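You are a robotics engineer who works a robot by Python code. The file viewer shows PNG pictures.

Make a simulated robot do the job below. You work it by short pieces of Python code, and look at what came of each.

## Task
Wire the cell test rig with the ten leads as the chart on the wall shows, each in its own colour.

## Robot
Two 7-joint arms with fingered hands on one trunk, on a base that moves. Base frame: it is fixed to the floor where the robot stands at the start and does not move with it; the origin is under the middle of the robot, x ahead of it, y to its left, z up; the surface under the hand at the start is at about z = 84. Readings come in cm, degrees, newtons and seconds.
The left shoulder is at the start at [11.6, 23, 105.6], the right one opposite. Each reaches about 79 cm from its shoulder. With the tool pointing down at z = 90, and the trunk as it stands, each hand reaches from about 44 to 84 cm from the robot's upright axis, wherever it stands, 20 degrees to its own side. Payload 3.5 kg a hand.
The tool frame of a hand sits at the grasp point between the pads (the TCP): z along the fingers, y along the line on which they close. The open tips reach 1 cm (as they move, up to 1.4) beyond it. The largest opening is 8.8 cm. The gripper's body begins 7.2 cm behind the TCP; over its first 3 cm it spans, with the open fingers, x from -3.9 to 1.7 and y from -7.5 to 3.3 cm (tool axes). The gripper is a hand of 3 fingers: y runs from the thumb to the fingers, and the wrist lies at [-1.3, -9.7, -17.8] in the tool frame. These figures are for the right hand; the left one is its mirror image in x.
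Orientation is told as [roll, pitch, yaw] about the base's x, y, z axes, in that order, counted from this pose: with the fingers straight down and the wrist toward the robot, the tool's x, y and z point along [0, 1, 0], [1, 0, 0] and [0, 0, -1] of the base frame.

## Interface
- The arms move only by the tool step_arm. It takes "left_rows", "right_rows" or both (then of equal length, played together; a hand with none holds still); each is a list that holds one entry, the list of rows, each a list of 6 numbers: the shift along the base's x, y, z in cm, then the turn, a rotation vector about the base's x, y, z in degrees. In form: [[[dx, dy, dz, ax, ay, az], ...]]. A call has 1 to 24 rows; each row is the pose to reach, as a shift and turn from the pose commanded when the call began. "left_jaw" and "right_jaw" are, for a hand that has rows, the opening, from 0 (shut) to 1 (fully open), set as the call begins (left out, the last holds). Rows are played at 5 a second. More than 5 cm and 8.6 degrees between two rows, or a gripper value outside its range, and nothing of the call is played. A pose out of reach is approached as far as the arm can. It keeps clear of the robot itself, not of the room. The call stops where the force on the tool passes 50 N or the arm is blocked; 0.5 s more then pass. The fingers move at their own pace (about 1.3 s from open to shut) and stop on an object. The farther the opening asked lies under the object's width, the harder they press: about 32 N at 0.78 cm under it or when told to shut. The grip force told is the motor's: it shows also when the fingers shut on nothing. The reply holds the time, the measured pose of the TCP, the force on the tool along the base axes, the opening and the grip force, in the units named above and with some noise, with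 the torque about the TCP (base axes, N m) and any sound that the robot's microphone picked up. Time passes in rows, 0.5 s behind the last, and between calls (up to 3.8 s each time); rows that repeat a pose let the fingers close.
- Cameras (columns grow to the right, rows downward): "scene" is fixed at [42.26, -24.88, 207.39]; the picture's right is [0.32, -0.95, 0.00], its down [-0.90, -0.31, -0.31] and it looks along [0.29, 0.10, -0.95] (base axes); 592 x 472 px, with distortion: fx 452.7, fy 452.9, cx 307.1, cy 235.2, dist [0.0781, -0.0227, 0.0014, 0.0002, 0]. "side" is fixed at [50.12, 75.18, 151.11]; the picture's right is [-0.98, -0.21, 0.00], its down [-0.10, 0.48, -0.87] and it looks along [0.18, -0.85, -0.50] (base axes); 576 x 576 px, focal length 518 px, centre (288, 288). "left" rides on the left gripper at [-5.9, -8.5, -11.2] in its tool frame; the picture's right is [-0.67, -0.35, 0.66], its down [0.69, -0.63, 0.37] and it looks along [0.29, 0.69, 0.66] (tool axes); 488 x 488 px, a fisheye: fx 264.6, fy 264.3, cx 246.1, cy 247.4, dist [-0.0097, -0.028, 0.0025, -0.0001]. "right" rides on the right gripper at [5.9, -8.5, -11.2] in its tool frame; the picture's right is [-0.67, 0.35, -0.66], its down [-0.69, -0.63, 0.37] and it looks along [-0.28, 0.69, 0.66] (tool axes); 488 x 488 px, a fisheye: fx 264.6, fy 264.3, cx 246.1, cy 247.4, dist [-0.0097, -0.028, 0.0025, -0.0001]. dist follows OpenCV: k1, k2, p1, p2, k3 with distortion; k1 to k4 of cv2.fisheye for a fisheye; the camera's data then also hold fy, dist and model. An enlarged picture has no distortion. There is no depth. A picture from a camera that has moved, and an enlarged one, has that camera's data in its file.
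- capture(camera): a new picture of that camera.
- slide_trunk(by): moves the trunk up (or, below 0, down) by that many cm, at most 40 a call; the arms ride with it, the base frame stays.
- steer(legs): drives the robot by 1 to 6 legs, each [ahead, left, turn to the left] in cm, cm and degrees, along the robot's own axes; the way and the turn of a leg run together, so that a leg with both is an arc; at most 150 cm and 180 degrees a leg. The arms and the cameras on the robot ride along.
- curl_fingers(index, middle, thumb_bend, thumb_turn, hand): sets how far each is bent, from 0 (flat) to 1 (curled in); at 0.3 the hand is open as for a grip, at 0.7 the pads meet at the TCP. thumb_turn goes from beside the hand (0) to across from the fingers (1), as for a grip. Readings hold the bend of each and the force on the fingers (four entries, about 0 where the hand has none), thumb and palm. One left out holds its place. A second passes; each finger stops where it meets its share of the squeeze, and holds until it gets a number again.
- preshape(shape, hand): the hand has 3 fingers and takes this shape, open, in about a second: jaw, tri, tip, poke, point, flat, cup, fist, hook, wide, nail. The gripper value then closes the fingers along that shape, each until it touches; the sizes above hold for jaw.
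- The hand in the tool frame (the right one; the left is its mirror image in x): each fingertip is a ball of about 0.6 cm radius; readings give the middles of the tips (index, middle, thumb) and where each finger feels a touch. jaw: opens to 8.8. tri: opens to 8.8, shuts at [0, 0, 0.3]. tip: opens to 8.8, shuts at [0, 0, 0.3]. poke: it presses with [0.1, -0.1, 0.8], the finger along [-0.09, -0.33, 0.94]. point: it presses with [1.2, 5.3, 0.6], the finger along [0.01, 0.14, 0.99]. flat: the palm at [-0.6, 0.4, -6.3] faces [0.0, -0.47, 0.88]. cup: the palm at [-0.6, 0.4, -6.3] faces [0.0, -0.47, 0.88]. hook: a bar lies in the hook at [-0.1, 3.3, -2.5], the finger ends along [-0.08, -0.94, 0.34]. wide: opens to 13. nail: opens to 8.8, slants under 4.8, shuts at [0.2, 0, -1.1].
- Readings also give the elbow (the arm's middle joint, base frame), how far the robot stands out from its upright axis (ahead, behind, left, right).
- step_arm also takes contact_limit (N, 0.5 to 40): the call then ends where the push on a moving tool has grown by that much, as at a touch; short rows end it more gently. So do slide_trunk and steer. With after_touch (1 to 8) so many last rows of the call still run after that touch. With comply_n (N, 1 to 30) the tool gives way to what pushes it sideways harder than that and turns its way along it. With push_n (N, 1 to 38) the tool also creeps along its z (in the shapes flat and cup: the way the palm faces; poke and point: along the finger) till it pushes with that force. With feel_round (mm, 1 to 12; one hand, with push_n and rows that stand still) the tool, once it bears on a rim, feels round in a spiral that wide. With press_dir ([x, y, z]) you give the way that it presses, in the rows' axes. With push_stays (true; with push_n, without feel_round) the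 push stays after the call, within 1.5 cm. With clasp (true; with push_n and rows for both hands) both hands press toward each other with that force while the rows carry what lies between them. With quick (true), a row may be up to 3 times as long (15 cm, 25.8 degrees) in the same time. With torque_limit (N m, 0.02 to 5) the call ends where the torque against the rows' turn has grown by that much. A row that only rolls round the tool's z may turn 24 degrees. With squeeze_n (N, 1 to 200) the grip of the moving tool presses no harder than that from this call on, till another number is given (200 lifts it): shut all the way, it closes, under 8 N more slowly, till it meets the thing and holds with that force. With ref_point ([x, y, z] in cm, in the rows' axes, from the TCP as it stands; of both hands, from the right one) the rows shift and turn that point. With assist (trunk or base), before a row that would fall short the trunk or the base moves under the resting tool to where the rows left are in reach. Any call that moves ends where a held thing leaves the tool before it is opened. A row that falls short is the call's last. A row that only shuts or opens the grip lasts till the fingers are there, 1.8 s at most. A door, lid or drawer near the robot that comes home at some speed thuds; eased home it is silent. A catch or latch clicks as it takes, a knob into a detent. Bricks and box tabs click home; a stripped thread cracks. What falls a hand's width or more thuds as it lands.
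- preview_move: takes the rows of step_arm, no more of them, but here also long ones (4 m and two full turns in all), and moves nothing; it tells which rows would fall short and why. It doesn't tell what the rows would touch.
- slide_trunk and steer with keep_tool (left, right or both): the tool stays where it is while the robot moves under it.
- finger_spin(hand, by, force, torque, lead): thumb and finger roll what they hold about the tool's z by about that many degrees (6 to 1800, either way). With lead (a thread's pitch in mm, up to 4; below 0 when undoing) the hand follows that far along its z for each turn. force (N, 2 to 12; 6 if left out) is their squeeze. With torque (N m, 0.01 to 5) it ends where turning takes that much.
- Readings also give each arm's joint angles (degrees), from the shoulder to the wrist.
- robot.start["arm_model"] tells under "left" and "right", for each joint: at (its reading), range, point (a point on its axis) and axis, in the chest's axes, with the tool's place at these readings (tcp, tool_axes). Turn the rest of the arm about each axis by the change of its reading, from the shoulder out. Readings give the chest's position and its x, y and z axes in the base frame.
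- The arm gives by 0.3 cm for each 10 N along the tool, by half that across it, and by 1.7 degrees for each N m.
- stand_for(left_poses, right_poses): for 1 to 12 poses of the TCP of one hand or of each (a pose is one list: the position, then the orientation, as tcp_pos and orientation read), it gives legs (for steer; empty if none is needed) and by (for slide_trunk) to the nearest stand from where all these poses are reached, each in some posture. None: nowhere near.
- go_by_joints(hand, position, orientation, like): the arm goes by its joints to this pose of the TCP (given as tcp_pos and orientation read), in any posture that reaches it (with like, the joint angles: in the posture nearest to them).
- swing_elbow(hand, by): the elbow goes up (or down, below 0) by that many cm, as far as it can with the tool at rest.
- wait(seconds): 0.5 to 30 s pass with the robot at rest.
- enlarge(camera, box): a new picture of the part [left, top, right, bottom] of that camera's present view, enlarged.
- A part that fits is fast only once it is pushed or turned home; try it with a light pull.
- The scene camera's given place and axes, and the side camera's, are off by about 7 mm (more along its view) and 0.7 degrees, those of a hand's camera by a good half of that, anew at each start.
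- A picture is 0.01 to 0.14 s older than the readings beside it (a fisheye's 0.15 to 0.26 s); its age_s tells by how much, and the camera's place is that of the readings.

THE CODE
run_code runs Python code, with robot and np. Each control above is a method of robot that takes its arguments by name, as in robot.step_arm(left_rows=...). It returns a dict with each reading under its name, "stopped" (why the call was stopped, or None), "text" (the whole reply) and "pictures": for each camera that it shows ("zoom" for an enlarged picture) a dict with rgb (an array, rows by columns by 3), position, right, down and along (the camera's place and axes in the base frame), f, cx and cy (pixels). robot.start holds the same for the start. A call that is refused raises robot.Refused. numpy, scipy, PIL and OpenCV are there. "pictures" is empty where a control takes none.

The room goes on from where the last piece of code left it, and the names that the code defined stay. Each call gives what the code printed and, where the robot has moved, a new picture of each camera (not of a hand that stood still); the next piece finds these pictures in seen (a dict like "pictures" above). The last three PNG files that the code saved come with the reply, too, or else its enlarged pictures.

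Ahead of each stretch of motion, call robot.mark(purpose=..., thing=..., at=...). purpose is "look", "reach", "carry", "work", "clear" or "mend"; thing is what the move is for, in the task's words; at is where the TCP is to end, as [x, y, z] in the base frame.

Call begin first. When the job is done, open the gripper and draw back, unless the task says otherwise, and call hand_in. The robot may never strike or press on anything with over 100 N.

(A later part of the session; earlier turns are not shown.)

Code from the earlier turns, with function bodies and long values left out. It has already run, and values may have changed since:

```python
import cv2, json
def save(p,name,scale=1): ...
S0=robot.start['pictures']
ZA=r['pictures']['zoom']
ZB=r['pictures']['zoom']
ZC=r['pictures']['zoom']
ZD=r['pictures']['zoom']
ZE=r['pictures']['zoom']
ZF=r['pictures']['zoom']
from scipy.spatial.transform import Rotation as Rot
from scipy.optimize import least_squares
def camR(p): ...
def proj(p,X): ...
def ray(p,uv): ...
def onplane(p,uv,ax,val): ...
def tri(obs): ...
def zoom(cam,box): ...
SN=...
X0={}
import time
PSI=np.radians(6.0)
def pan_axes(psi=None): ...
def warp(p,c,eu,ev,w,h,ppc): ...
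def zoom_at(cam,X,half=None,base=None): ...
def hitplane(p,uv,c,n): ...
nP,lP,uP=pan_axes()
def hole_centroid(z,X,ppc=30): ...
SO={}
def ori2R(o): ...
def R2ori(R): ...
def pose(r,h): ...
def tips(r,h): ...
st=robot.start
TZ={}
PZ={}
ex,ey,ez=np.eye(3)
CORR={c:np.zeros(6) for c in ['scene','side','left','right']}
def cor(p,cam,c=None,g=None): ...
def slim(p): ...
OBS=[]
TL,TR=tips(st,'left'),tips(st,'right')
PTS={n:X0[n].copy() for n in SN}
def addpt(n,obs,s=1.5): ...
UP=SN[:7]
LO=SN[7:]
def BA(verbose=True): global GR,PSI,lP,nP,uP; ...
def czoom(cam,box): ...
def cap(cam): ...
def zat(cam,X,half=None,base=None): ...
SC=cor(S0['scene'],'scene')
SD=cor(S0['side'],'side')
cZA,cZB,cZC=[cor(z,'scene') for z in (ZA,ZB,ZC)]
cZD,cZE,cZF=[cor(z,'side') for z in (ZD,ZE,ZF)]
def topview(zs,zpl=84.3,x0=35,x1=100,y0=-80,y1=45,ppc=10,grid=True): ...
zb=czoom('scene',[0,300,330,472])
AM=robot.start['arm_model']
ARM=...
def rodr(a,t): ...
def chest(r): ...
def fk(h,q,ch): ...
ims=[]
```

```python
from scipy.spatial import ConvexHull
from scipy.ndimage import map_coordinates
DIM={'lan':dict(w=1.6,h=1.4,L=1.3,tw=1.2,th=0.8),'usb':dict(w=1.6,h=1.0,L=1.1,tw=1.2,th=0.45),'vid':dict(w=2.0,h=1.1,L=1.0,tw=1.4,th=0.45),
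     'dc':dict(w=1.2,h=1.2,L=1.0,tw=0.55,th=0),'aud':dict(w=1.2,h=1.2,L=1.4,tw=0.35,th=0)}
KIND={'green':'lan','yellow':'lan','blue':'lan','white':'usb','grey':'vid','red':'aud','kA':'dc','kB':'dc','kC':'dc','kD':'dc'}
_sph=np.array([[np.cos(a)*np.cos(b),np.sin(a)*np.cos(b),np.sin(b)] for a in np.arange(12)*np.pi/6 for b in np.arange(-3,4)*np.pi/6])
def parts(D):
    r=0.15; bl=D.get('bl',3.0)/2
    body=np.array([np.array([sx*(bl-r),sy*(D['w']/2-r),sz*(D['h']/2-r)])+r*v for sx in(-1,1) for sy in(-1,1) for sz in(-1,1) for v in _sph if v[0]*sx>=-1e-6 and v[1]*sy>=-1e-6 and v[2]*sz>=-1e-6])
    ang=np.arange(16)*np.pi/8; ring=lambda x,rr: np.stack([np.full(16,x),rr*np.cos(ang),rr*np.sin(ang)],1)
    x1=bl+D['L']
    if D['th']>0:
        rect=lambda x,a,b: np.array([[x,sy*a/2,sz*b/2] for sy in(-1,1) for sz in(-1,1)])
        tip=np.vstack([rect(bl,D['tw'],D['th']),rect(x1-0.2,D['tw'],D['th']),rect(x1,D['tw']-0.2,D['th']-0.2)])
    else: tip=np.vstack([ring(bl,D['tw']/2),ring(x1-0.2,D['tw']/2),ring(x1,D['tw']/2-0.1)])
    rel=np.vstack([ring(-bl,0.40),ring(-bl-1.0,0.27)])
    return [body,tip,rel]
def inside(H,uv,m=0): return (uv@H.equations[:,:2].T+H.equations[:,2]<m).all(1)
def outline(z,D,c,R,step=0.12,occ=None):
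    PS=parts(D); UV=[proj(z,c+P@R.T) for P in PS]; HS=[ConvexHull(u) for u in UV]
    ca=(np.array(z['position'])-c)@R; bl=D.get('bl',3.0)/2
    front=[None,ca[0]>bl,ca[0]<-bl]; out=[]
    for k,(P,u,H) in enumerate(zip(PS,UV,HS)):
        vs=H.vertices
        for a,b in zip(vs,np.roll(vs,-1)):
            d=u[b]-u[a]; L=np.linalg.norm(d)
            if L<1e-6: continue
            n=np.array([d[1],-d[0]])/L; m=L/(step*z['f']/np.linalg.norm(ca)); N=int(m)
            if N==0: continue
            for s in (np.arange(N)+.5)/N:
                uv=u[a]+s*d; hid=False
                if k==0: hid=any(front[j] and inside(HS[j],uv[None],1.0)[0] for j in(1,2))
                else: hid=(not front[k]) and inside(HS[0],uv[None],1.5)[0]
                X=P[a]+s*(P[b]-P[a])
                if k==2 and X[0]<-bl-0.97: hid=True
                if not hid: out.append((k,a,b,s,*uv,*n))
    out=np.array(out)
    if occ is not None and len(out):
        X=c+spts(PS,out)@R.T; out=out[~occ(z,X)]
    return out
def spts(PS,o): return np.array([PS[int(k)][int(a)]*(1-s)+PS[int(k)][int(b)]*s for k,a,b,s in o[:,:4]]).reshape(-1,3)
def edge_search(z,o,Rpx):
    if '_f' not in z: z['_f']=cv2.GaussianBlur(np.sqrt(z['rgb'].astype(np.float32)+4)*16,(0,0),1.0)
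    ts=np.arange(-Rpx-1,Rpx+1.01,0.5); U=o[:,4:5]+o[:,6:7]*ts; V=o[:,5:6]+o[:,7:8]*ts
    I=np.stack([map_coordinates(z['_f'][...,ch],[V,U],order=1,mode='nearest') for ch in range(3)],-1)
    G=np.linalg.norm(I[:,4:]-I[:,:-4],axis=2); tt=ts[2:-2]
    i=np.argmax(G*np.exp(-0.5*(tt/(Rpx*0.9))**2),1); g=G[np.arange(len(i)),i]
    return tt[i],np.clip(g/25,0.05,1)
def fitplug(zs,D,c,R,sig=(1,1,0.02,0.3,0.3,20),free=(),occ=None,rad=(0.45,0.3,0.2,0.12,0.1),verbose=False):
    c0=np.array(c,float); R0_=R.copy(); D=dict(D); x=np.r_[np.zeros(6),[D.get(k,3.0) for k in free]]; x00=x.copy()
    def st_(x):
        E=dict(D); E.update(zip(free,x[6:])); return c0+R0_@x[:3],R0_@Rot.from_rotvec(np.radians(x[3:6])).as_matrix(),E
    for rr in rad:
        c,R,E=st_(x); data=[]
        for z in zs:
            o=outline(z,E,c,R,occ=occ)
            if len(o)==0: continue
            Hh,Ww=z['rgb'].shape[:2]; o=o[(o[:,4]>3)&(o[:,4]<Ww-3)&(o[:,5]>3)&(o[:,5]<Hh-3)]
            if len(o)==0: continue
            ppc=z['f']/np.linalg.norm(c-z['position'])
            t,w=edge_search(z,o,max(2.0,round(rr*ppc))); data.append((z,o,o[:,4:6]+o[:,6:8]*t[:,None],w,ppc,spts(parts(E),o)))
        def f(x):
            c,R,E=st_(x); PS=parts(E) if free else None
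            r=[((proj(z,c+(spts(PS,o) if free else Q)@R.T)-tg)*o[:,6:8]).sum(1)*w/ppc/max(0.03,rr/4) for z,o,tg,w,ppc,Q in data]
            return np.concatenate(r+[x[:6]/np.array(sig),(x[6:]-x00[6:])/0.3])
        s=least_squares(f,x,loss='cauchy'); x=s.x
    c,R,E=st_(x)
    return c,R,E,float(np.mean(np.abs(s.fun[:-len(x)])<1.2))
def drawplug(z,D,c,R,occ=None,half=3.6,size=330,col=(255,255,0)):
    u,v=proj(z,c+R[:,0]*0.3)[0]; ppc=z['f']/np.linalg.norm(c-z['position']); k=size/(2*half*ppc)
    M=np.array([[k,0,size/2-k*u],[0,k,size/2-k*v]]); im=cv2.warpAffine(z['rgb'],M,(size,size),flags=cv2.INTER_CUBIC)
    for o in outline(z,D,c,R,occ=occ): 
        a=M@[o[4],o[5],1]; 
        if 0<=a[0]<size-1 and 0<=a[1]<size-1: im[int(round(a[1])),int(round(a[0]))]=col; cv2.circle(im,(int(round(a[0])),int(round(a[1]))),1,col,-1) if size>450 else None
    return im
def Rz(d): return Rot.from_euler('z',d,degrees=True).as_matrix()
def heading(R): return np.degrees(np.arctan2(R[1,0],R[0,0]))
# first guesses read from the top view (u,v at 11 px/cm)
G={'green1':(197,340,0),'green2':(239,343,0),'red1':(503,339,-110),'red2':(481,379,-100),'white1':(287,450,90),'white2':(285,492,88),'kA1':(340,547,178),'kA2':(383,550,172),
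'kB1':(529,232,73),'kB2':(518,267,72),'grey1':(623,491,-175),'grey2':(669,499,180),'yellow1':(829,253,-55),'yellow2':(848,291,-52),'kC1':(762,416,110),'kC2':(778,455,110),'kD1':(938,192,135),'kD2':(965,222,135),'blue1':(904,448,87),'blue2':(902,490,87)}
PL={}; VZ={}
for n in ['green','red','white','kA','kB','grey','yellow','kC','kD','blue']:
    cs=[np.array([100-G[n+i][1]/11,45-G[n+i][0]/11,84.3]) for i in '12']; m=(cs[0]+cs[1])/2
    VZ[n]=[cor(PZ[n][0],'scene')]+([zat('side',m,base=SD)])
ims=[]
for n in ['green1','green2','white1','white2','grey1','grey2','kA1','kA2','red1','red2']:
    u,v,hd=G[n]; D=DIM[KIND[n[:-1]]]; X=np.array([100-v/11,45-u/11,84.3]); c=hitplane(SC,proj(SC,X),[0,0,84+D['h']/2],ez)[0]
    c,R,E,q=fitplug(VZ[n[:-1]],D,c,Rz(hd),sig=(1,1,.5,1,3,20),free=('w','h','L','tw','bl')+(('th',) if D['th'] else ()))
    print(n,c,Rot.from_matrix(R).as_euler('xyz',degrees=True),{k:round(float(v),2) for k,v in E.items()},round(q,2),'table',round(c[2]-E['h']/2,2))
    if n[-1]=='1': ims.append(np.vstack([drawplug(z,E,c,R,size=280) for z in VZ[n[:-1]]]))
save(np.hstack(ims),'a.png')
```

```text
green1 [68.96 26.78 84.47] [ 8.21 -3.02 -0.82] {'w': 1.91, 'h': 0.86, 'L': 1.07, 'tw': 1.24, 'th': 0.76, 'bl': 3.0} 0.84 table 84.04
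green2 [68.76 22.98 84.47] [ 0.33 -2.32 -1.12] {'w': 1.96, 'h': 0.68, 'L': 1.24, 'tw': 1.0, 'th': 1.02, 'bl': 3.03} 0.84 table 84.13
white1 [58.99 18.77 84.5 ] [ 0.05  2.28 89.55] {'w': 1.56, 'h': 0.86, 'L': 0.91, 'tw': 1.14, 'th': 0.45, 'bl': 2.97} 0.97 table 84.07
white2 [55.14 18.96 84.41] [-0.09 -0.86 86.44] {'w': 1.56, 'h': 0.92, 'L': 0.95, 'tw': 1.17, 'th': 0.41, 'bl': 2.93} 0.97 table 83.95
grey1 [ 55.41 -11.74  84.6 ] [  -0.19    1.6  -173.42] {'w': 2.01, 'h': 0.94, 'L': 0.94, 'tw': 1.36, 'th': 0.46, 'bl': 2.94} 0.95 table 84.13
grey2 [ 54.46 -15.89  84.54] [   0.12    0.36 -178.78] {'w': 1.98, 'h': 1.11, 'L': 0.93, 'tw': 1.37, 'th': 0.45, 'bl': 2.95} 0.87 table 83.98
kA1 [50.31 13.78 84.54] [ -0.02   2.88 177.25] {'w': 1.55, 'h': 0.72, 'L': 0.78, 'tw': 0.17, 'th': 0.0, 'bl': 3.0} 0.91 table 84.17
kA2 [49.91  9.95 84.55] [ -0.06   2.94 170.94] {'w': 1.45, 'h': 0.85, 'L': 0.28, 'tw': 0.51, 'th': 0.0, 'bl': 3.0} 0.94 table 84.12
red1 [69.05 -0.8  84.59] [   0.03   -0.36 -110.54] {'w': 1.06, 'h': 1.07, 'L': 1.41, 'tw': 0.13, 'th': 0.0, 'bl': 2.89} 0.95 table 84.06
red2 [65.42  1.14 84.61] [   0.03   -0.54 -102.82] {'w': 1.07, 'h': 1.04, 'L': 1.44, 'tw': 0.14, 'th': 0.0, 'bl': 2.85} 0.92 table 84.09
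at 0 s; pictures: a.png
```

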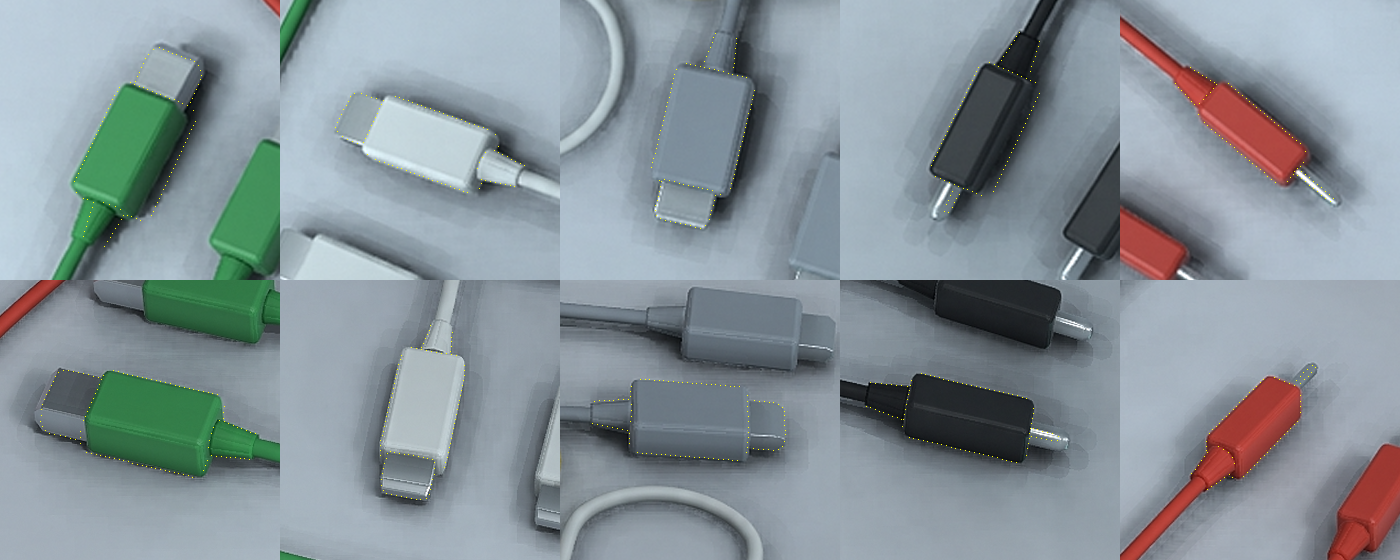

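```python
ZT=84.03
DIM={'lan':dict(w=1.6,h=1.25,L=1.25,tw=1.2,th=0.8),'usb':dict(w=1.6,h=0.9,L=1.0,tw=1.2,th=0.45),'vid':dict(w=2.0,h=1.0,L=0.95,tw=1.4,th=0.45),
     'dc':dict(w=1.2,h=1.2,L=1.0,tw=0.55,th=0),'aud':dict(w=1.1,h=1.1,L=1.4,tw=0.35,th=0)}
for n in ['blue1','blue2','yellow1','yellow2','kD1','kD2','kB1']:
    u,v,hd=G[n]; D=DIM[KIND[n[:-1]]]; X=np.array([100-v/11,45-u/11,84.3]); c=hitplane(SC,proj(SC,X),[0,0,ZT+D['h']/2],ez)[0]
    c,R,E,q=fitplug(VZ[n[:-1]],D,c,Rz(hd),sig=(1,1,.02,1,1,20))
    c,R,E,q=fitplug(VZ[n[:-1]],D,c,R,sig=(1,1,.5,1,1,20),free=('w','h','L','bl'),rad=(0.12,0.1))
    print(n,c,Rot.from_matrix(R).as_euler('xyz',degrees=True),{k:round(float(v),2) for k,v in E.items()},round(q,2),'table',round(c[2]-E['h']/2,2))
ims=[]
for n in G:
    u,v,hd=G[n]; D=DIM[KIND[n[:-1]]]; X=np.array([100-v/11,45-u/11,84.3]); c=hitplane(SC,proj(SC,X),[0,0,ZT+D['h']/2],ez)[0]
    c,R,E,q=fitplug(VZ[n[:-1]],D,c,Rz(hd),sig=(1,1,.01,0.3,0.3,20),rad=(0.35,0.2,0.12,0.1))
    PL[n]=(c,R); print(n,c,round(heading(R),1),round(q,2))
    ims.append(np.vstack([drawplug(z,E,c,R,size=200,half=3.2) for z in VZ[n[:-1]]]))
ims.append(ims[0]*0)
save(np.vstack([np.hstack(ims[:7]),np.hstack(ims[7:14]),np.hstack(ims[14:21])]),'a.png')
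```

```text
blue1 [ 59.15 -37.19  84.66] [-3.93  1.95 85.91] {'w': 1.54, 'h': 1.14, 'L': 1.14, 'tw': 1.2, 'th': 0.8, 'bl': 2.96} 0.95 table 84.1
blue2 [ 55.37 -36.93  84.63] [-6.9  -1.04 86.24] {'w': 1.54, 'h': 1.36, 'L': 1.22, 'tw': 1.2, 'th': 0.8, 'bl': 2.99} 0.92 table 83.95
yellow1 [ 76.83 -30.46  84.59] [  4.08   0.56 -55.63] {'w': 1.49, 'h': 1.28, 'L': 1.29, 'tw': 1.2, 'th': 0.8, 'bl': 2.95} 0.92 table 83.95
yellow2 [ 73.25 -32.13  84.63] [  5.2    1.13 -52.49] {'w': 1.51, 'h': 1.21, 'L': 1.28, 'tw': 1.2, 'th': 0.8, 'bl': 2.96} 0.95 table 84.03
kD1 [ 82.22 -40.23  84.56] [  1.52  -0.39 130.7 ] {'w': 1.17, 'h': 1.17, 'L': 0.83, 'tw': 0.55, 'th': 0.0, 'bl': 2.99} 0.98 table 83.97
kD2 [ 79.35 -42.69  84.58] [ -3.26  -0.27 130.61] {'w': 1.17, 'h': 1.16, 'L': 0.81, 'tw': 0.55, 'th': 0.0, 'bl': 3.01} 0.97 table 84.0
kB1 [78.74 -3.36 84.6 ] [ 0.37  1.68 71.97] {'w': 1.15, 'h': 1.16, 'L': 0.92, 'tw': 0.55, 'th': 0.0, 'bl': 3.0} 0.96 table 84.02
green1 [68.89 26.84 84.53] -3.4 0.62
green2 [68.7  23.04 84.53] -2.8 0.71
red1 [69.07 -0.84 84.53] -109.3 0.96
red2 [65.43  1.1  84.56] -101.4 0.91
white1 [58.99 18.76 84.48] 89.9 0.86
white2 [55.14 18.94 84.44] 86.5 0.88
kA1 [50.31 13.85 84.61] 175.8 0.84
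kA2 [49.91  9.99 84.6 ] 170.0 0.85
kB1 [78.73 -3.36 84.62] 72.3 0.94
kB2 [75.56 -2.33 84.55] 72.6 0.93
grey1 [ 55.4  -11.74  84.59] -173.3 0.86
grey2 [ 54.48 -15.89  84.57] -178.7 0.86
yellow1 [ 76.85 -30.47  84.55] -55.4 0.86
yellow2 [ 73.26 -32.14  84.61] -52.6 0.9
kC1 [ 61.92 -24.18  84.59] 111.9 0.85
kC2 [ 58.41 -25.56  84.63] 111.3 0.89
kD1 [ 82.22 -40.23  84.56] 130.7 0.92
kD2 [ 79.36 -42.67  84.61] 130.4 0.86
blue1 [ 59.16 -37.18  84.65] 86.1 0.92
blue2 [ 55.37 -36.95  84.65] 86.2 0.89
at 0 s; pictures: a.png
```

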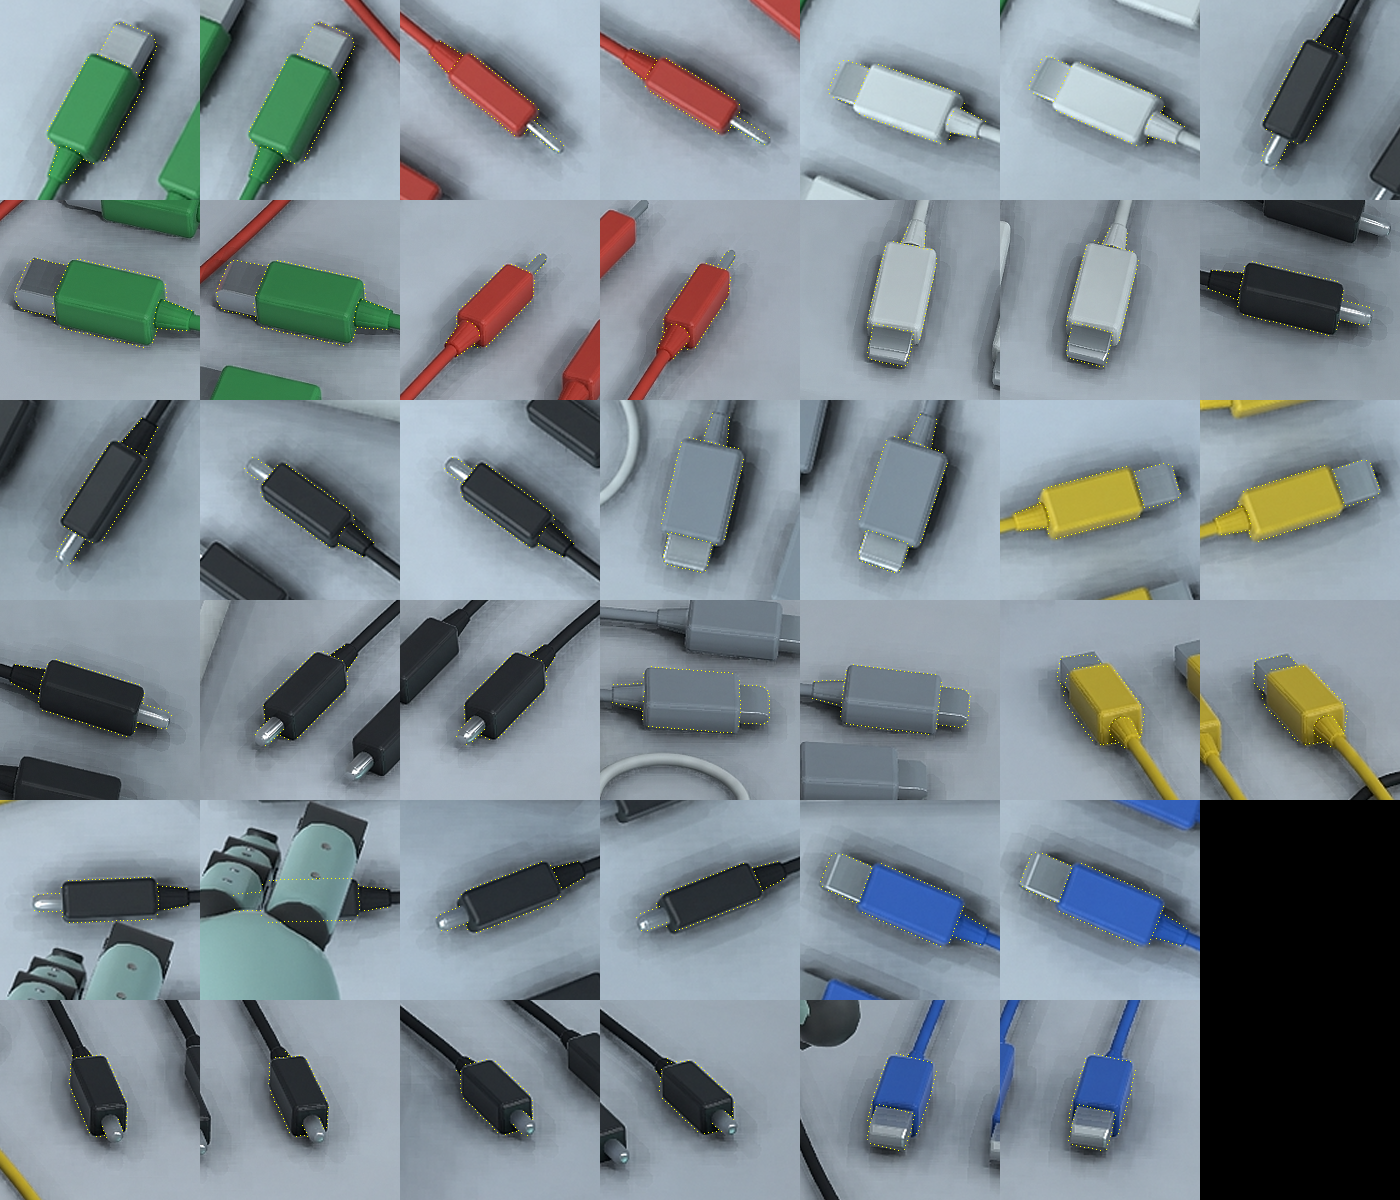

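```python
ZT=84.0
DIM['lan'].update(w=1.52,h=1.25,L=1.3); DIM['dc'].update(L=0.95)
zp=czoom('scene',[115,80,465,270])
c=np.array([81.94+0.1013*4,-4,102.]); im=warp(zp,c,-lP,-uP,90,40,12)
for z in range(85,122,5): cv2.putText(im,str(z),(0,int((122-z)*12)+4),0,0.4,(255,255,0),1); cv2.line(im,(25,int((122-z)*12)),(35,int((122-z)*12)),(255,255,0))
for y in range(-45,41,5):
    u=int((45-(y+4)/lP[1])*12); cv2.putText(im,str(y),(u-8,470),0,0.4,(255,0,0),1); cv2.line(im,(u,450),(u,458),(255,0,0))
save(im,'a.png')
TILT=20.
def graspR(h,Rp,t=None,rev=False):
    t=np.radians(TILT if t is None else t); a,l,u=Rp.T
    z=-u*np.cos(t)+a*np.sin(t); y=l*(1 if (h=='right')!=rev else -1)
    return np.stack([np.cross(y,z),y,z],1)
RS=np.stack([nP,lP,uP],1)
def P6(p,R): return [float(v) for v in np.r_[p,R2ori(R)]]
Ls=[P6(PTS[n]-nP*2.1+[0,0,.5],graspR('left',RS)) for n in ['C_AUD','SPK','C_LAN','P_12','M_12']]
Rs=[P6(PTS[n]-nP*2.1+[0,0,.5],graspR('right',RS)) for n in ['H_3','LP','P_19','A_USB','C_LAN']]
print(Ls[0],Rs[0])
print(robot.stand_for(left_poses=Ls,right_poses=Rs))
print(tri([(SC,(165,419)),(SD,(530,402))]))
b1=czoom('side',[396,376,576,576]); b2=czoom('scene',[60,370,300,472])
save(b1,'b.png'); save(b2,'c.png')
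```

```text
[76.81895687011856, 29.61781823043383, 88.44228677475574, 20.00000000000001, 0.0, -84.21941399298747] [83.73175939702205, -38.58154326411158, 88.43636995028798, -20.000000000000004, 0.0, 95.78058600701253]
{'stopped': None, 'text': 'legs: [[15.0, -7.5, 0.0]]\nby: -10.0', 'legs': [[15.0, -7.5, 0.0]], 'by': -10.0, 'pictures': {}}
(array([23.72,  3.72, 92.95]), array([0.21, 0.21]))
at 0 s; pictures: scene, side, a.png, b.png, c.png
```

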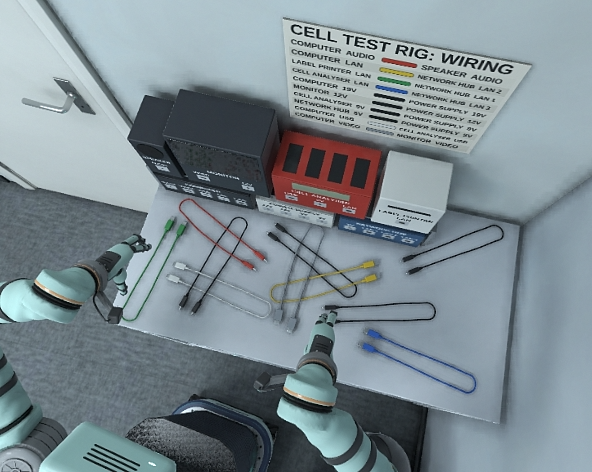

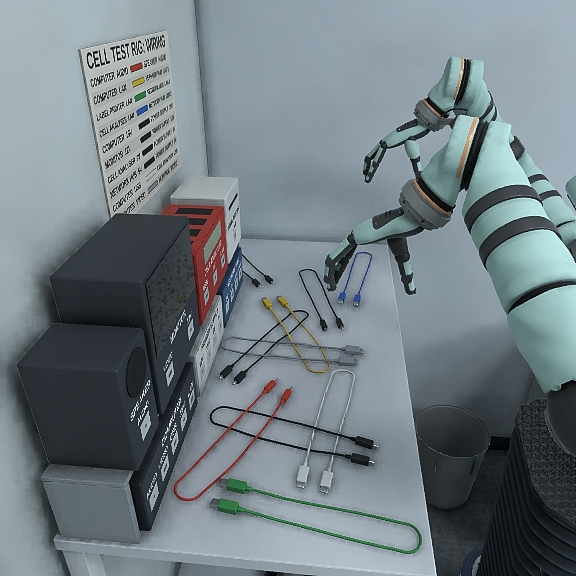

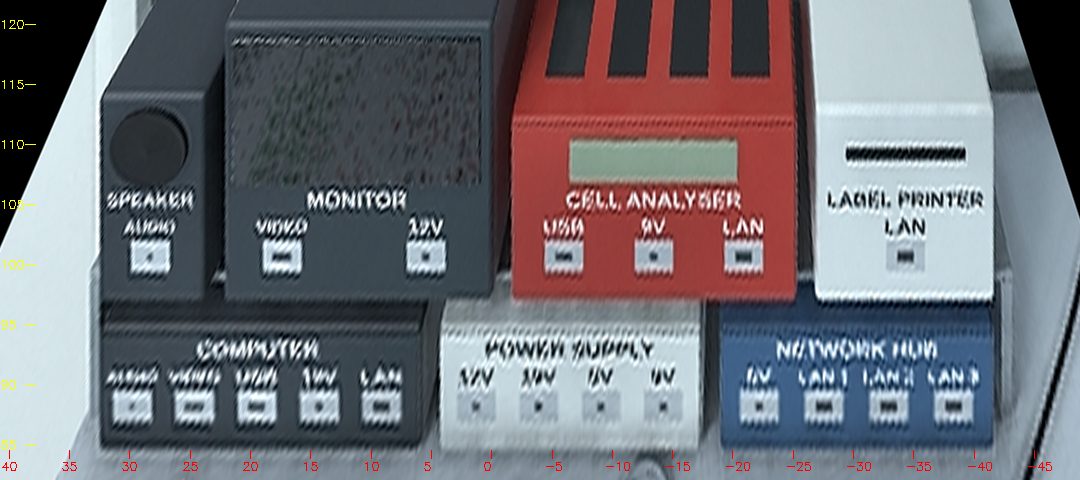

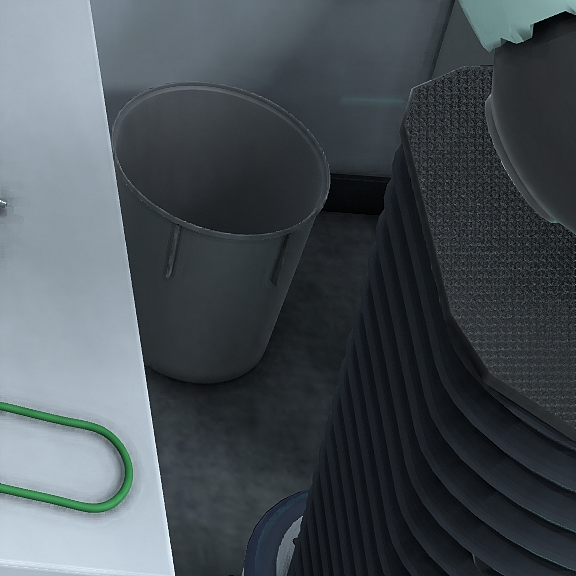

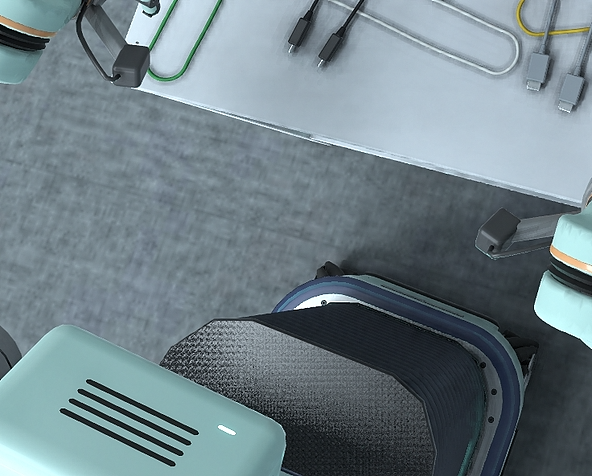

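```python
for a,b in [((247,318),(448,322)),((392,375),(402,132)),((215,318),(485,378)),((420,408),(412,90))]:
    print(tri([(b2,a),(b1,b)]))
print('base front',onplane(b2,[(355,275),(490,322)],2,25), 'bin',onplane(b1,[(220,382)],2,0),onplane(b1,[(220,160)],2,30))
OFF={h:pose(st,h)[0]-fk(h,st[h+'_joint angles'],chest(st))[0] for h in ARM}
def ik(h,p,R,q0,ch,it=60,null=None):
    A=ARM[h]; q=np.array(q0,float); lo,hi=A['rng'][:,0]+2,A['rng'][:,1]-2
    for _ in range(it):
        pc,Rc,P,W=fk(h,q,ch); pc=pc+OFF[h]
        e=np.r_[p-pc,20*Rot.from_matrix(R@Rc.T).as_rotvec()]
        if np.linalg.norm(e)<0.02 and (null is None or _>10): return q,True
        J=np.vstack([np.cross(W,pc-P).T,20*W.T]); w=np.ones(7)
        for _2 in range(3):
            Jw=J*w; Ji=Jw.T@np.linalg.inv(Jw@Jw.T+1.0*np.eye(6)); dq=Ji@e
            if null is not None: dq=dq+w*((np.eye(7)-np.linalg.pinv(Jw)@Jw)@np.radians(null(q)))
            dq=np.degrees(dq); m=np.abs(dq).max()
            if m>15: dq*=15/m
            bad=((q+dq<lo)|(q+dq>hi))&(w>0)
            if not bad.any(): break
            w[bad]=0
        q=np.clip(q+dq,lo,hi)
    return q,np.linalg.norm(e)<0.1
def margin(h,q): A=ARM[h]; return np.minimum(q-A['rng'][:,0],A['rng'][:,1]-q)
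def center_null(h):
    A=ARM[h]; mid=A['rng'].mean(1); half=(A['rng'][:,1]-A['rng'][:,0])/2
    return lambda q: -8*((q-mid)/half)**5
rng=np.random.default_rng(0)
def sols(h,p,R,ch,n=14):
    A=ARM[h]; out=[]
    for k in range(n):
        q0=A['at'] if k==0 else rng.uniform(A['rng'][:,0],A['rng'][:,1])
        q,ok=ik(h,p,R,q0,ch,null=center_null(h),it=50)
        if ok:
            P=fk(h,q,ch)[2]; out.append((margin(h,q).min(),q,P[3]))
    return sorted(out,key=lambda a:-a[0])
CH0=chest(st)
def chs(dx,dy,dz): return (CH0[0]+[dx,dy,dz],CH0[1])
t0=time.time()
for dz in (0,15):
  ch=chs(18,-4,dz)
  for h,n in [('right','H_3'),('right','LP'),('right','P_5'),('right','C_LAN'),('left','C_AUD'),('left','SPK'),('left','P_12')]:
    s=[a for a in sols(h,PTS[n]-nP*2.1,graspR(h,RS),ch) if a[2][2]>93]
    print(dz,h,n,[(round(a[0]),a[1].round(),a[2].round()) for a in s[:1]])
print(time.time()-t0)
```

```text
(array([21.27,  8.53, 78.5 ]), array([0.11, 0.11]))
(array([21.14, -7.94, 77.92]), array([0.03, 0.03]))
(array([19.95, 11.84, 78.15]), array([0.01, 0.01]))
(array([ 19.58, -12.  ,  78.3 ]), array([0.33, 0.33]))
base front [[ 23.29   9.77  25.  ]
 [ 23.98 -11.79  25.  ]] bin [[ 18.58 -48.43   0.  ]] [[ 22.88 -53.25  30.  ]]
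0 right H_3 [(57, array([ 80.,  68., -49.,  59., -89.,  94.,  54.]), array([ 51., -49., 103.]))]
0 right LP [(27, array([  84.,   51.,   -5.,   59.,  135., -137.,  -29.]), array([ 55., -43., 102.]))]
0 right P_5 [(53, array([ 82.,  44., -45.,  84., 111., -81., -29.]), array([ 57., -39.,  98.]))]
0 right C_LAN [(46, array([101.,  23., -65.,  68., 105., -64., -21.]), array([ 60., -26., 103.]))]
0 left C_AUD [(54, array([ 57.,  79., -28.,  90., -92.,  80.,  85.]), array([ 43.,  46., 101.]))]
0 left SPK [(56, array([  71.,   74.,  -18.,   85., -108.,  106.,   85.]), array([ 47.,  44., 103.]))]
0 left P_12 [(52, array([ 82.,  46., -47.,  92., 100., -76., -11.]), array([57., 32., 98.]))]
15 right H_3 [(48, array([ 80.,  63., -81.,  50., -55.,  71.,  41.]), array([ 52., -47., 115.]))]
15 right LP [(56, array([  69.,   59.,  -28.,   66., -108.,   98.,   61.]), array([ 51., -48., 112.]))]
15 right P_5 [(62, array([ 72.,  39., -54.,  78., 102., -62., -45.]), array([ 55., -39., 107.]))]
15 right C_LAN [(41, array([ 95.,  18., -84.,  60., 106., -40., -36.]), array([ 59., -24., 113.]))]
15 left C_AUD [(60, array([ 44.,  67., -28.,  84., -97.,  68.,  78.]), array([ 43.,  45., 108.]))]
15 left SPK [(53, array([  49.,   66.,  -12.,   91., -111.,   91.,   84.]), array([ 44.,  44., 110.]))]
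15 left P_12 [(58, array([ 73.,  43., -59.,  86.,  88., -55., -24.]), array([ 55.,  32., 108.]))]
4.547722578048706
at 0 s; pictures: none, as the robot has not moved
```

```python
def track(h,q,poses,ch,verbose=False):
    out=[]
    for p,R in poses:
        q,ok=ik(h,p,R,q,ch,null=center_null(h),it=25)
        if not ok: return out,False
        out.append(q)
    return out,True
def yawrange(h,pos,ch,q0,rev=False):
    nat=(90 if h=='left' else -90)*(-1 if rev else 1)
    q,ok=ik(h,np.array(pos,float),graspR(h,Rz(nat),rev=rev),q0,ch,null=center_null(h))
    if not ok: return None
    res=[]
    for sg in(-1,1):
        hs=nat+sg*np.arange(0,260,8); o,_=track(h,q,[(np.array(pos,float),graspR(h,Rz(a),rev=rev)) for a in hs],ch)
        ok=[i for i,a in enumerate(o) if fk(h,a,ch)[2][3][2]<92]
        k=(ok[0] if ok else len(o))-1
        res.append(int(hs[k])); 
    return res,q.round()
t0=time.time()
for dz in (0,10,20,30):
    ch=chs(16,-3,dz); print('dz',dz)
    for h,pos in [('left',(50,12,85)),('left',(55,-13,85)),('left',(67,0,85)),('left',(60,-25,85)),('right',(50,12,85)),('right',(55,-13,85)),('right',(60,-25,85)),('right',(57,-37,85)),('right',(75,-31,85)),('right',(67,0,85))]:
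        print(' ',h,pos,yawrange(h,pos,ch,ARM[h]['at']))
print(time.time()-t0)
```

```text
dz 0
  left (50, 12, 85) None
  left (55, -13, 85) ([-102, 130], array([ 138.,    7.,  -98.,  101.,  121., -109.,  149.]))
  left (67, 0, 85) ([-78, 154], array([ 119.,   35.,  -95.,  110.,  102., -113.,  133.]))
  left (60, -25, 85) ([-94, 98], array([ 130.,  -15.,  -91.,   55.,  116., -116.,  127.]))
  right (50, 12, 85) ([-122, 118], array([ 142.,   -4.,  -94.,   92.,  128., -111.,  152.]))
  right (55, -13, 85) ([-162, -90], array([ 116.,   43.,  -92.,  141.,  116., -133.,  165.]))
  right (60, -25, 85) None
  right (57, -37, 85) None
  right (75, -31, 85) ([-186, 46], array([ 88.,  74., -72., 113.,  79., -97.,  88.]))
  right (67, 0, 85) ([-146, 86], array([ 120.,   24.,  -93.,   99.,  105., -114.,  133.]))
dz 10
  left (50, 12, 85) None
  left (55, -13, 85) ([-134, 146], array([ 123.,   -1., -104.,   96.,  109., -109.,  154.]))
  left (67, 0, 85) ([-110, 162], array([ 105.,   29.,  -97.,  105.,   88., -113.,  135.]))
  left (60, -25, 85) None
  right (50, 12, 85) ([-122, 142], array([ 127.,  -12., -101.,   87.,  116., -112.,  157.]))
  right (55, -13, 85) ([-170, -66], array([ 102.,   36., -102.,  135.,   98., -134.,  168.]))
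  right (60, -25, 85) ([-178, 166], array([  42.,   51.,  -43.,  138.,   70., -144.,  113.]))
  right (57, -37, 85) None
  right (75, -31, 85) ([-202, 70], array([ 78.,  68., -75., 109.,  63., -89.,  91.]))
  right (67, 0, 85) ([-162, 118], array([ 106.,   18.,  -95.,   94.,   91., -114.,  135.]))
dz 20
  left (50, 12, 85) ([-166, 154], array([  57.,   42.,  -89.,  135.,   72., -156.,  160.]))
  left (55, -13, 85) ([-166, 138], array([ 104.,   -6., -108.,   85.,   94., -112.,  153.]))
  left (67, 0, 85) ([-166, 170], array([  89.,   23.,  -97.,   94.,   71., -109.,  131.]))
  left (60, -25, 85) None
  right (50, 12, 85) ([-106, 150], array([ 108.,  -19., -109.,   75.,  102., -111.,  155.]))
  right (55, -13, 85) ([-146, 166], array([  57.,   33.,  -79.,  123.,   69., -151.,  146.]))
  right (60, -25, 85) ([-178, 166], array([  40.,   52.,  -57.,  126.,   43., -117.,  105.]))
  right (57, -37, 85) ([-314, 166], array([  5.,  54., -21., 130.,  30., -92.,  69.]))
  right (75, -31, 85) ([-202, 62], array([ 69.,  59., -78.,  98.,  48., -80.,  92.]))
  right (67, 0, 85) ([-162, 102], array([  91.,   12.,  -96.,   83.,   74., -109.,  130.]))
dz 30
  left (50, 12, 85) ([-166, 186], array([  39.,   38.,  -83.,  116.,   32., -124.,  128.]))
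  left (55, -13, 85) ([-110, 122], array([  83.,  -11., -110.,   66.,   74., -107.,  143.]))
  left (67, 0, 85) ([-78, 154], array([ 77.,  16., -99.,  76.,  55., -97., 124.]))
  left (60, -25, 85) None
  right (50, 12, 85) ([-90, 110], array([  65.,  -21.,  -95.,   54.,   56., -119.,  137.]))
  right (55, -13, 85) ([-178, 166], array([  42.,   28.,  -76.,  105.,   32., -121.,  119.]))
  right (60, -25, 85) ([-282, 166], array([ 38.,  46., -67., 109.,  26., -98., 102.]))
  right (57, -37, 85) ([-306, 166], array([ 11.,  54., -38., 113.,  14., -76.,  77.]))
  right (75, -31, 85) ([-162, 30], array([ 63.,  48., -82.,  80.,  35., -67.,  92.]))
  right (67, 0, 85) ([-122, 70], array([ 78.,   4., -99.,  63.,  58., -95., 121.]))
12.29346251487732
at 0 s; pictures: none, as the robot has not moved
```

```python
def chestat(bx,by,bh,dz):
    Rb=Rz(bh-0.1); return (np.array([bx,by,dz])+Rb@(CH0[0]-[0.04,-0.01,0]),Rb@CH0[1])
def dpanel(X): return (PTS['P_12']-np.atleast_2d(X))@nP
def obst(X):
    X=np.atleast_2d(X); d=dpanel(X); y=(X-PTS['P_12'])@lP+1.27
    out=X[:,2]-ZT+np.maximum(0,-(41.0-0.1013*X[:,1]-X[:,0]))*0
    out=np.where(X[:,0]<41-0.1013*X[:,1],np.hypot(41-0.1013*X[:,1]-X[:,0],np.maximum(out,0)),out)
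    dev=np.full(len(X),99.)
    for y0,y1,zt in [(22,33,114.3),(-0.3,22,120.3),(-43,-0.3,112.5)]:
        e=np.stack([d,np.maximum(y0-y,y-y1),X[:,2]-zt],1)
        dev=np.minimum(dev,np.linalg.norm(np.maximum(e,0),axis=1)+np.minimum(e.max(1),0))
    return out,dev
def armclear(h,q,ch):
    p,R,P,W=fk(h,q,ch); P=P+OFF[h]
    pts=np.array([P[3],(P[3]+P[4])/2,P[4],(P[4]+P[5])/2,P[5]+W[4]*7,P[5]]); rad=np.array([6.5,5.5,5.5,5,5,5])
    t,d=obst(pts); cl=min((t-rad).min(),(d-rad).min())
    c=(pts-ch[0])@ch[1]; e=np.abs(c-[0,0,-8])-[11,15,22]; self_=(np.linalg.norm(np.maximum(e,0),axis=1)-rad).min()
    return cl,self_
GX=0.65
def pickpose(h,c,Rp,rev=False,t=None): return c-Rp[:,0]*GX+[0,0,0.6],graspR(h,Rp,t,rev)
def bestpath(h,n,sock,ch,rev=False,N=12):
    c,Rp=PL[n]; hd=heading(Rp); p0,R0_=pickpose(h,c,Rz(hd),rev); p1=PTS[sock]-nP*2.15+[0,0,.6]
    best=None; S=sols(h,p0,R0_,ch,n=N); seen_=[]
    for m,q,el in S:
        if any(np.abs(q-s).max()<15 for s in seen_): continue
        seen_.append(q)
        if min(armclear(h,q,ch))<0: continue
        for hd1 in (np.degrees(PSI),np.degrees(PSI)+360*np.sign(hd)):
            if abs(hd1-hd)>235: continue
            K=int(max(8,abs(hd1-hd)/10)); ps=[]
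            for s in np.linspace(0,1,K+1)[1:]:
                ps.append((p0+(p1-p0)*s+(np.array([0,0,7.])-nP*5)*np.sin(np.pi*s),graspR(h,Rz(hd+(hd1-hd)*s),None,rev)))
            o,ok=track(h,q,ps,ch)
            if not ok: continue
            mm=min(margin(h,a).min() for a in o+[q]); cl=min(min(armclear(h,a,ch)) for a in o)
            if cl<0: continue
            if best is None or mm>best[0]: best=(round(mm),round(hd1-hd),q.round(),o[-1].round())
    return best
JOBS=[('green1','LP'),('green2','H_1'),('red1','C_AUD'),('red2','SPK'),('white1','C_USB'),('white2','A_USB'),('kA1','C_19'),('kA2','P_19'),('kB2','P_12'),('grey1','C_VID'),('grey2','M_VID'),('yellow1','C_LAN'),('yellow2','H_2'),('kC1','P_5'),('kC2','H_5'),('blue1','H_3'),('blue2','A_LAN')]
t0=time.time()
for stand in [(17,-5,5.8,15),(17,-5,5.8,22)]:
    ch=chestat(*stand); print(stand)
    for n,s in JOBS:
        for h in('left','right'):
            b=bestpath(h,n,s,ch)
            if b: print('  ',n,s,h,b)
print(time.time()-t0)
```

```text
(17, -5, 5.8, 15)
   green1 LP right (13, 9, array([ 93., -10., -77.,  41.,  71., -45.,   3.]), array([ 66.,  72., -36.,  71., 140., -88., -63.]))
   red2 SPK left (45, 107, array([  89.,   24.,  -80.,   58., -103.,  119.,  -13.]), array([ 83.,  75., -64.,  83., -76.,  67.,  82.]))
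   white1 C_USB left (4, -84, array([  44.,   50.,  -55.,  133.,   54., -128.,  105.]), array([ 65.,  55., -49.,  82., 112., -61., -53.]))
   white2 A_USB right (24, -81, array([ 87.,   1., -73.,  56., -96.,  87.,  41.]), array([ 92.,  54., -67.,  88., -97.,  59., 116.]))
   kA1 C_19 left (21, 190, array([  92.,   39.,  -97.,  115., -143.,  135.,  -57.]), array([ 83.,  56., -78.,  83., -84.,  42., 104.]))
   kA2 P_19 left (31, 196, array([ 103.,   29., -106.,  113., -127.,  120.,  -48.]), array([ 94.,  30., -84.,  70., -97.,  38., 129.]))
   kB2 P_12 left (39, -67, array([ 90.,  21., -86.,  83.,  60., -89.,  91.]), array([ 84.,  37., -70.,  76.,  98., -48., -33.]))
   grey1 C_VID left (12, 179, array([ 103.,  -11.,  -96.,   48., -128.,  139.,  -69.]), array([ 76.,  66., -72.,  80., -73.,  49.,  83.]))
   yellow2 H_2 right (7, 58, array([ 113.,  -13.,  140.,  117.,   -2.,  -87., -117.]), array([  95.,    9.,  112.,   67.,    1., -130., -109.]))
   blue1 H_3 right (48, -80, array([  44.,   82.,  -48.,   96., -102.,  113.,  -15.]), array([ 63.,  67., -50.,  56., -78.,  78.,  48.]))
   blue2 A_LAN right (34, -80, array([  24.,   77.,  -24.,  104., -115.,  123.,  -15.]), array([ 72.,  65., -42.,  86., -99.,  77.,  91.]))
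(17, -5, 5.8, 22)
   red2 SPK left (3, 107, array([ 104.,    8., -140.,   43., -159.,  -95., -152.]), array([ 122.,   63., -143.,   80., -154.,  -43., -121.]))
   white1 C_USB left (11, -84, array([  33.,   42.,  -51.,  122.,   33., -112.,   89.]), array([ 64.,  51., -56.,  74., 113., -52., -65.]))
   white2 A_USB left (7, -81, array([  27.,   46.,  -53.,  129.,   29., -111.,   89.]), array([ 81.,  21., -49.,  70.,  87., -70., -23.]))
   white2 A_USB right (15, -81, array([ 78.,  -8., -65.,  41., 123., -91., -97.]), array([ 71.,  43., -45.,  85.,  99., -71., -32.]))
   kA1 C_19 left (3, 190, array([ 121.,    8., -144.,  105.,  -81.,   64.,  -33.]), array([ 76.,  50., -76.,  75., -83.,  38.,  98.]))
   kA2 P_19 left (19, 196, array([  88.,   26., -103.,  103., -145.,  128.,  -55.]), array([ 86.,  24., -82.,  60., -96.,  35., 121.]))
   kB2 P_12 left (39, -67, array([ 84.,  16., -89.,  73.,  51., -80.,  89.]), array([ 82.,  32., -78.,  67., 101., -37., -43.]))
   grey1 C_VID left (2, 179, array([  87.,  -21.,  -82.,   27.,  133., -146., -148.]), array([ 50.,  43., -25.,  71., 104., -75., -65.]))
   yellow2 H_2 right (5, 58, array([ 35., -18.,  47., 108., 157.,  93.,  73.]), array([ 71.,   9.,  79.,  58., 125., 130.,  -6.]))
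   blue1 H_3 right (42, -80, array([ 54.,  77., -70.,  87., -93.,  98., -16.]), array([ 64.,  61., -60.,  44., -67.,  73.,  38.]))
   blue2 A_LAN right (37, -80, array([  32.,   76.,  -44.,   96., -107.,  106.,  -13.]), array([ 67.,  63., -46.,  84., -96.,  68.,  89.]))
55.65352702140808
at 0 s; pictures: none, as the robot has not moved
```

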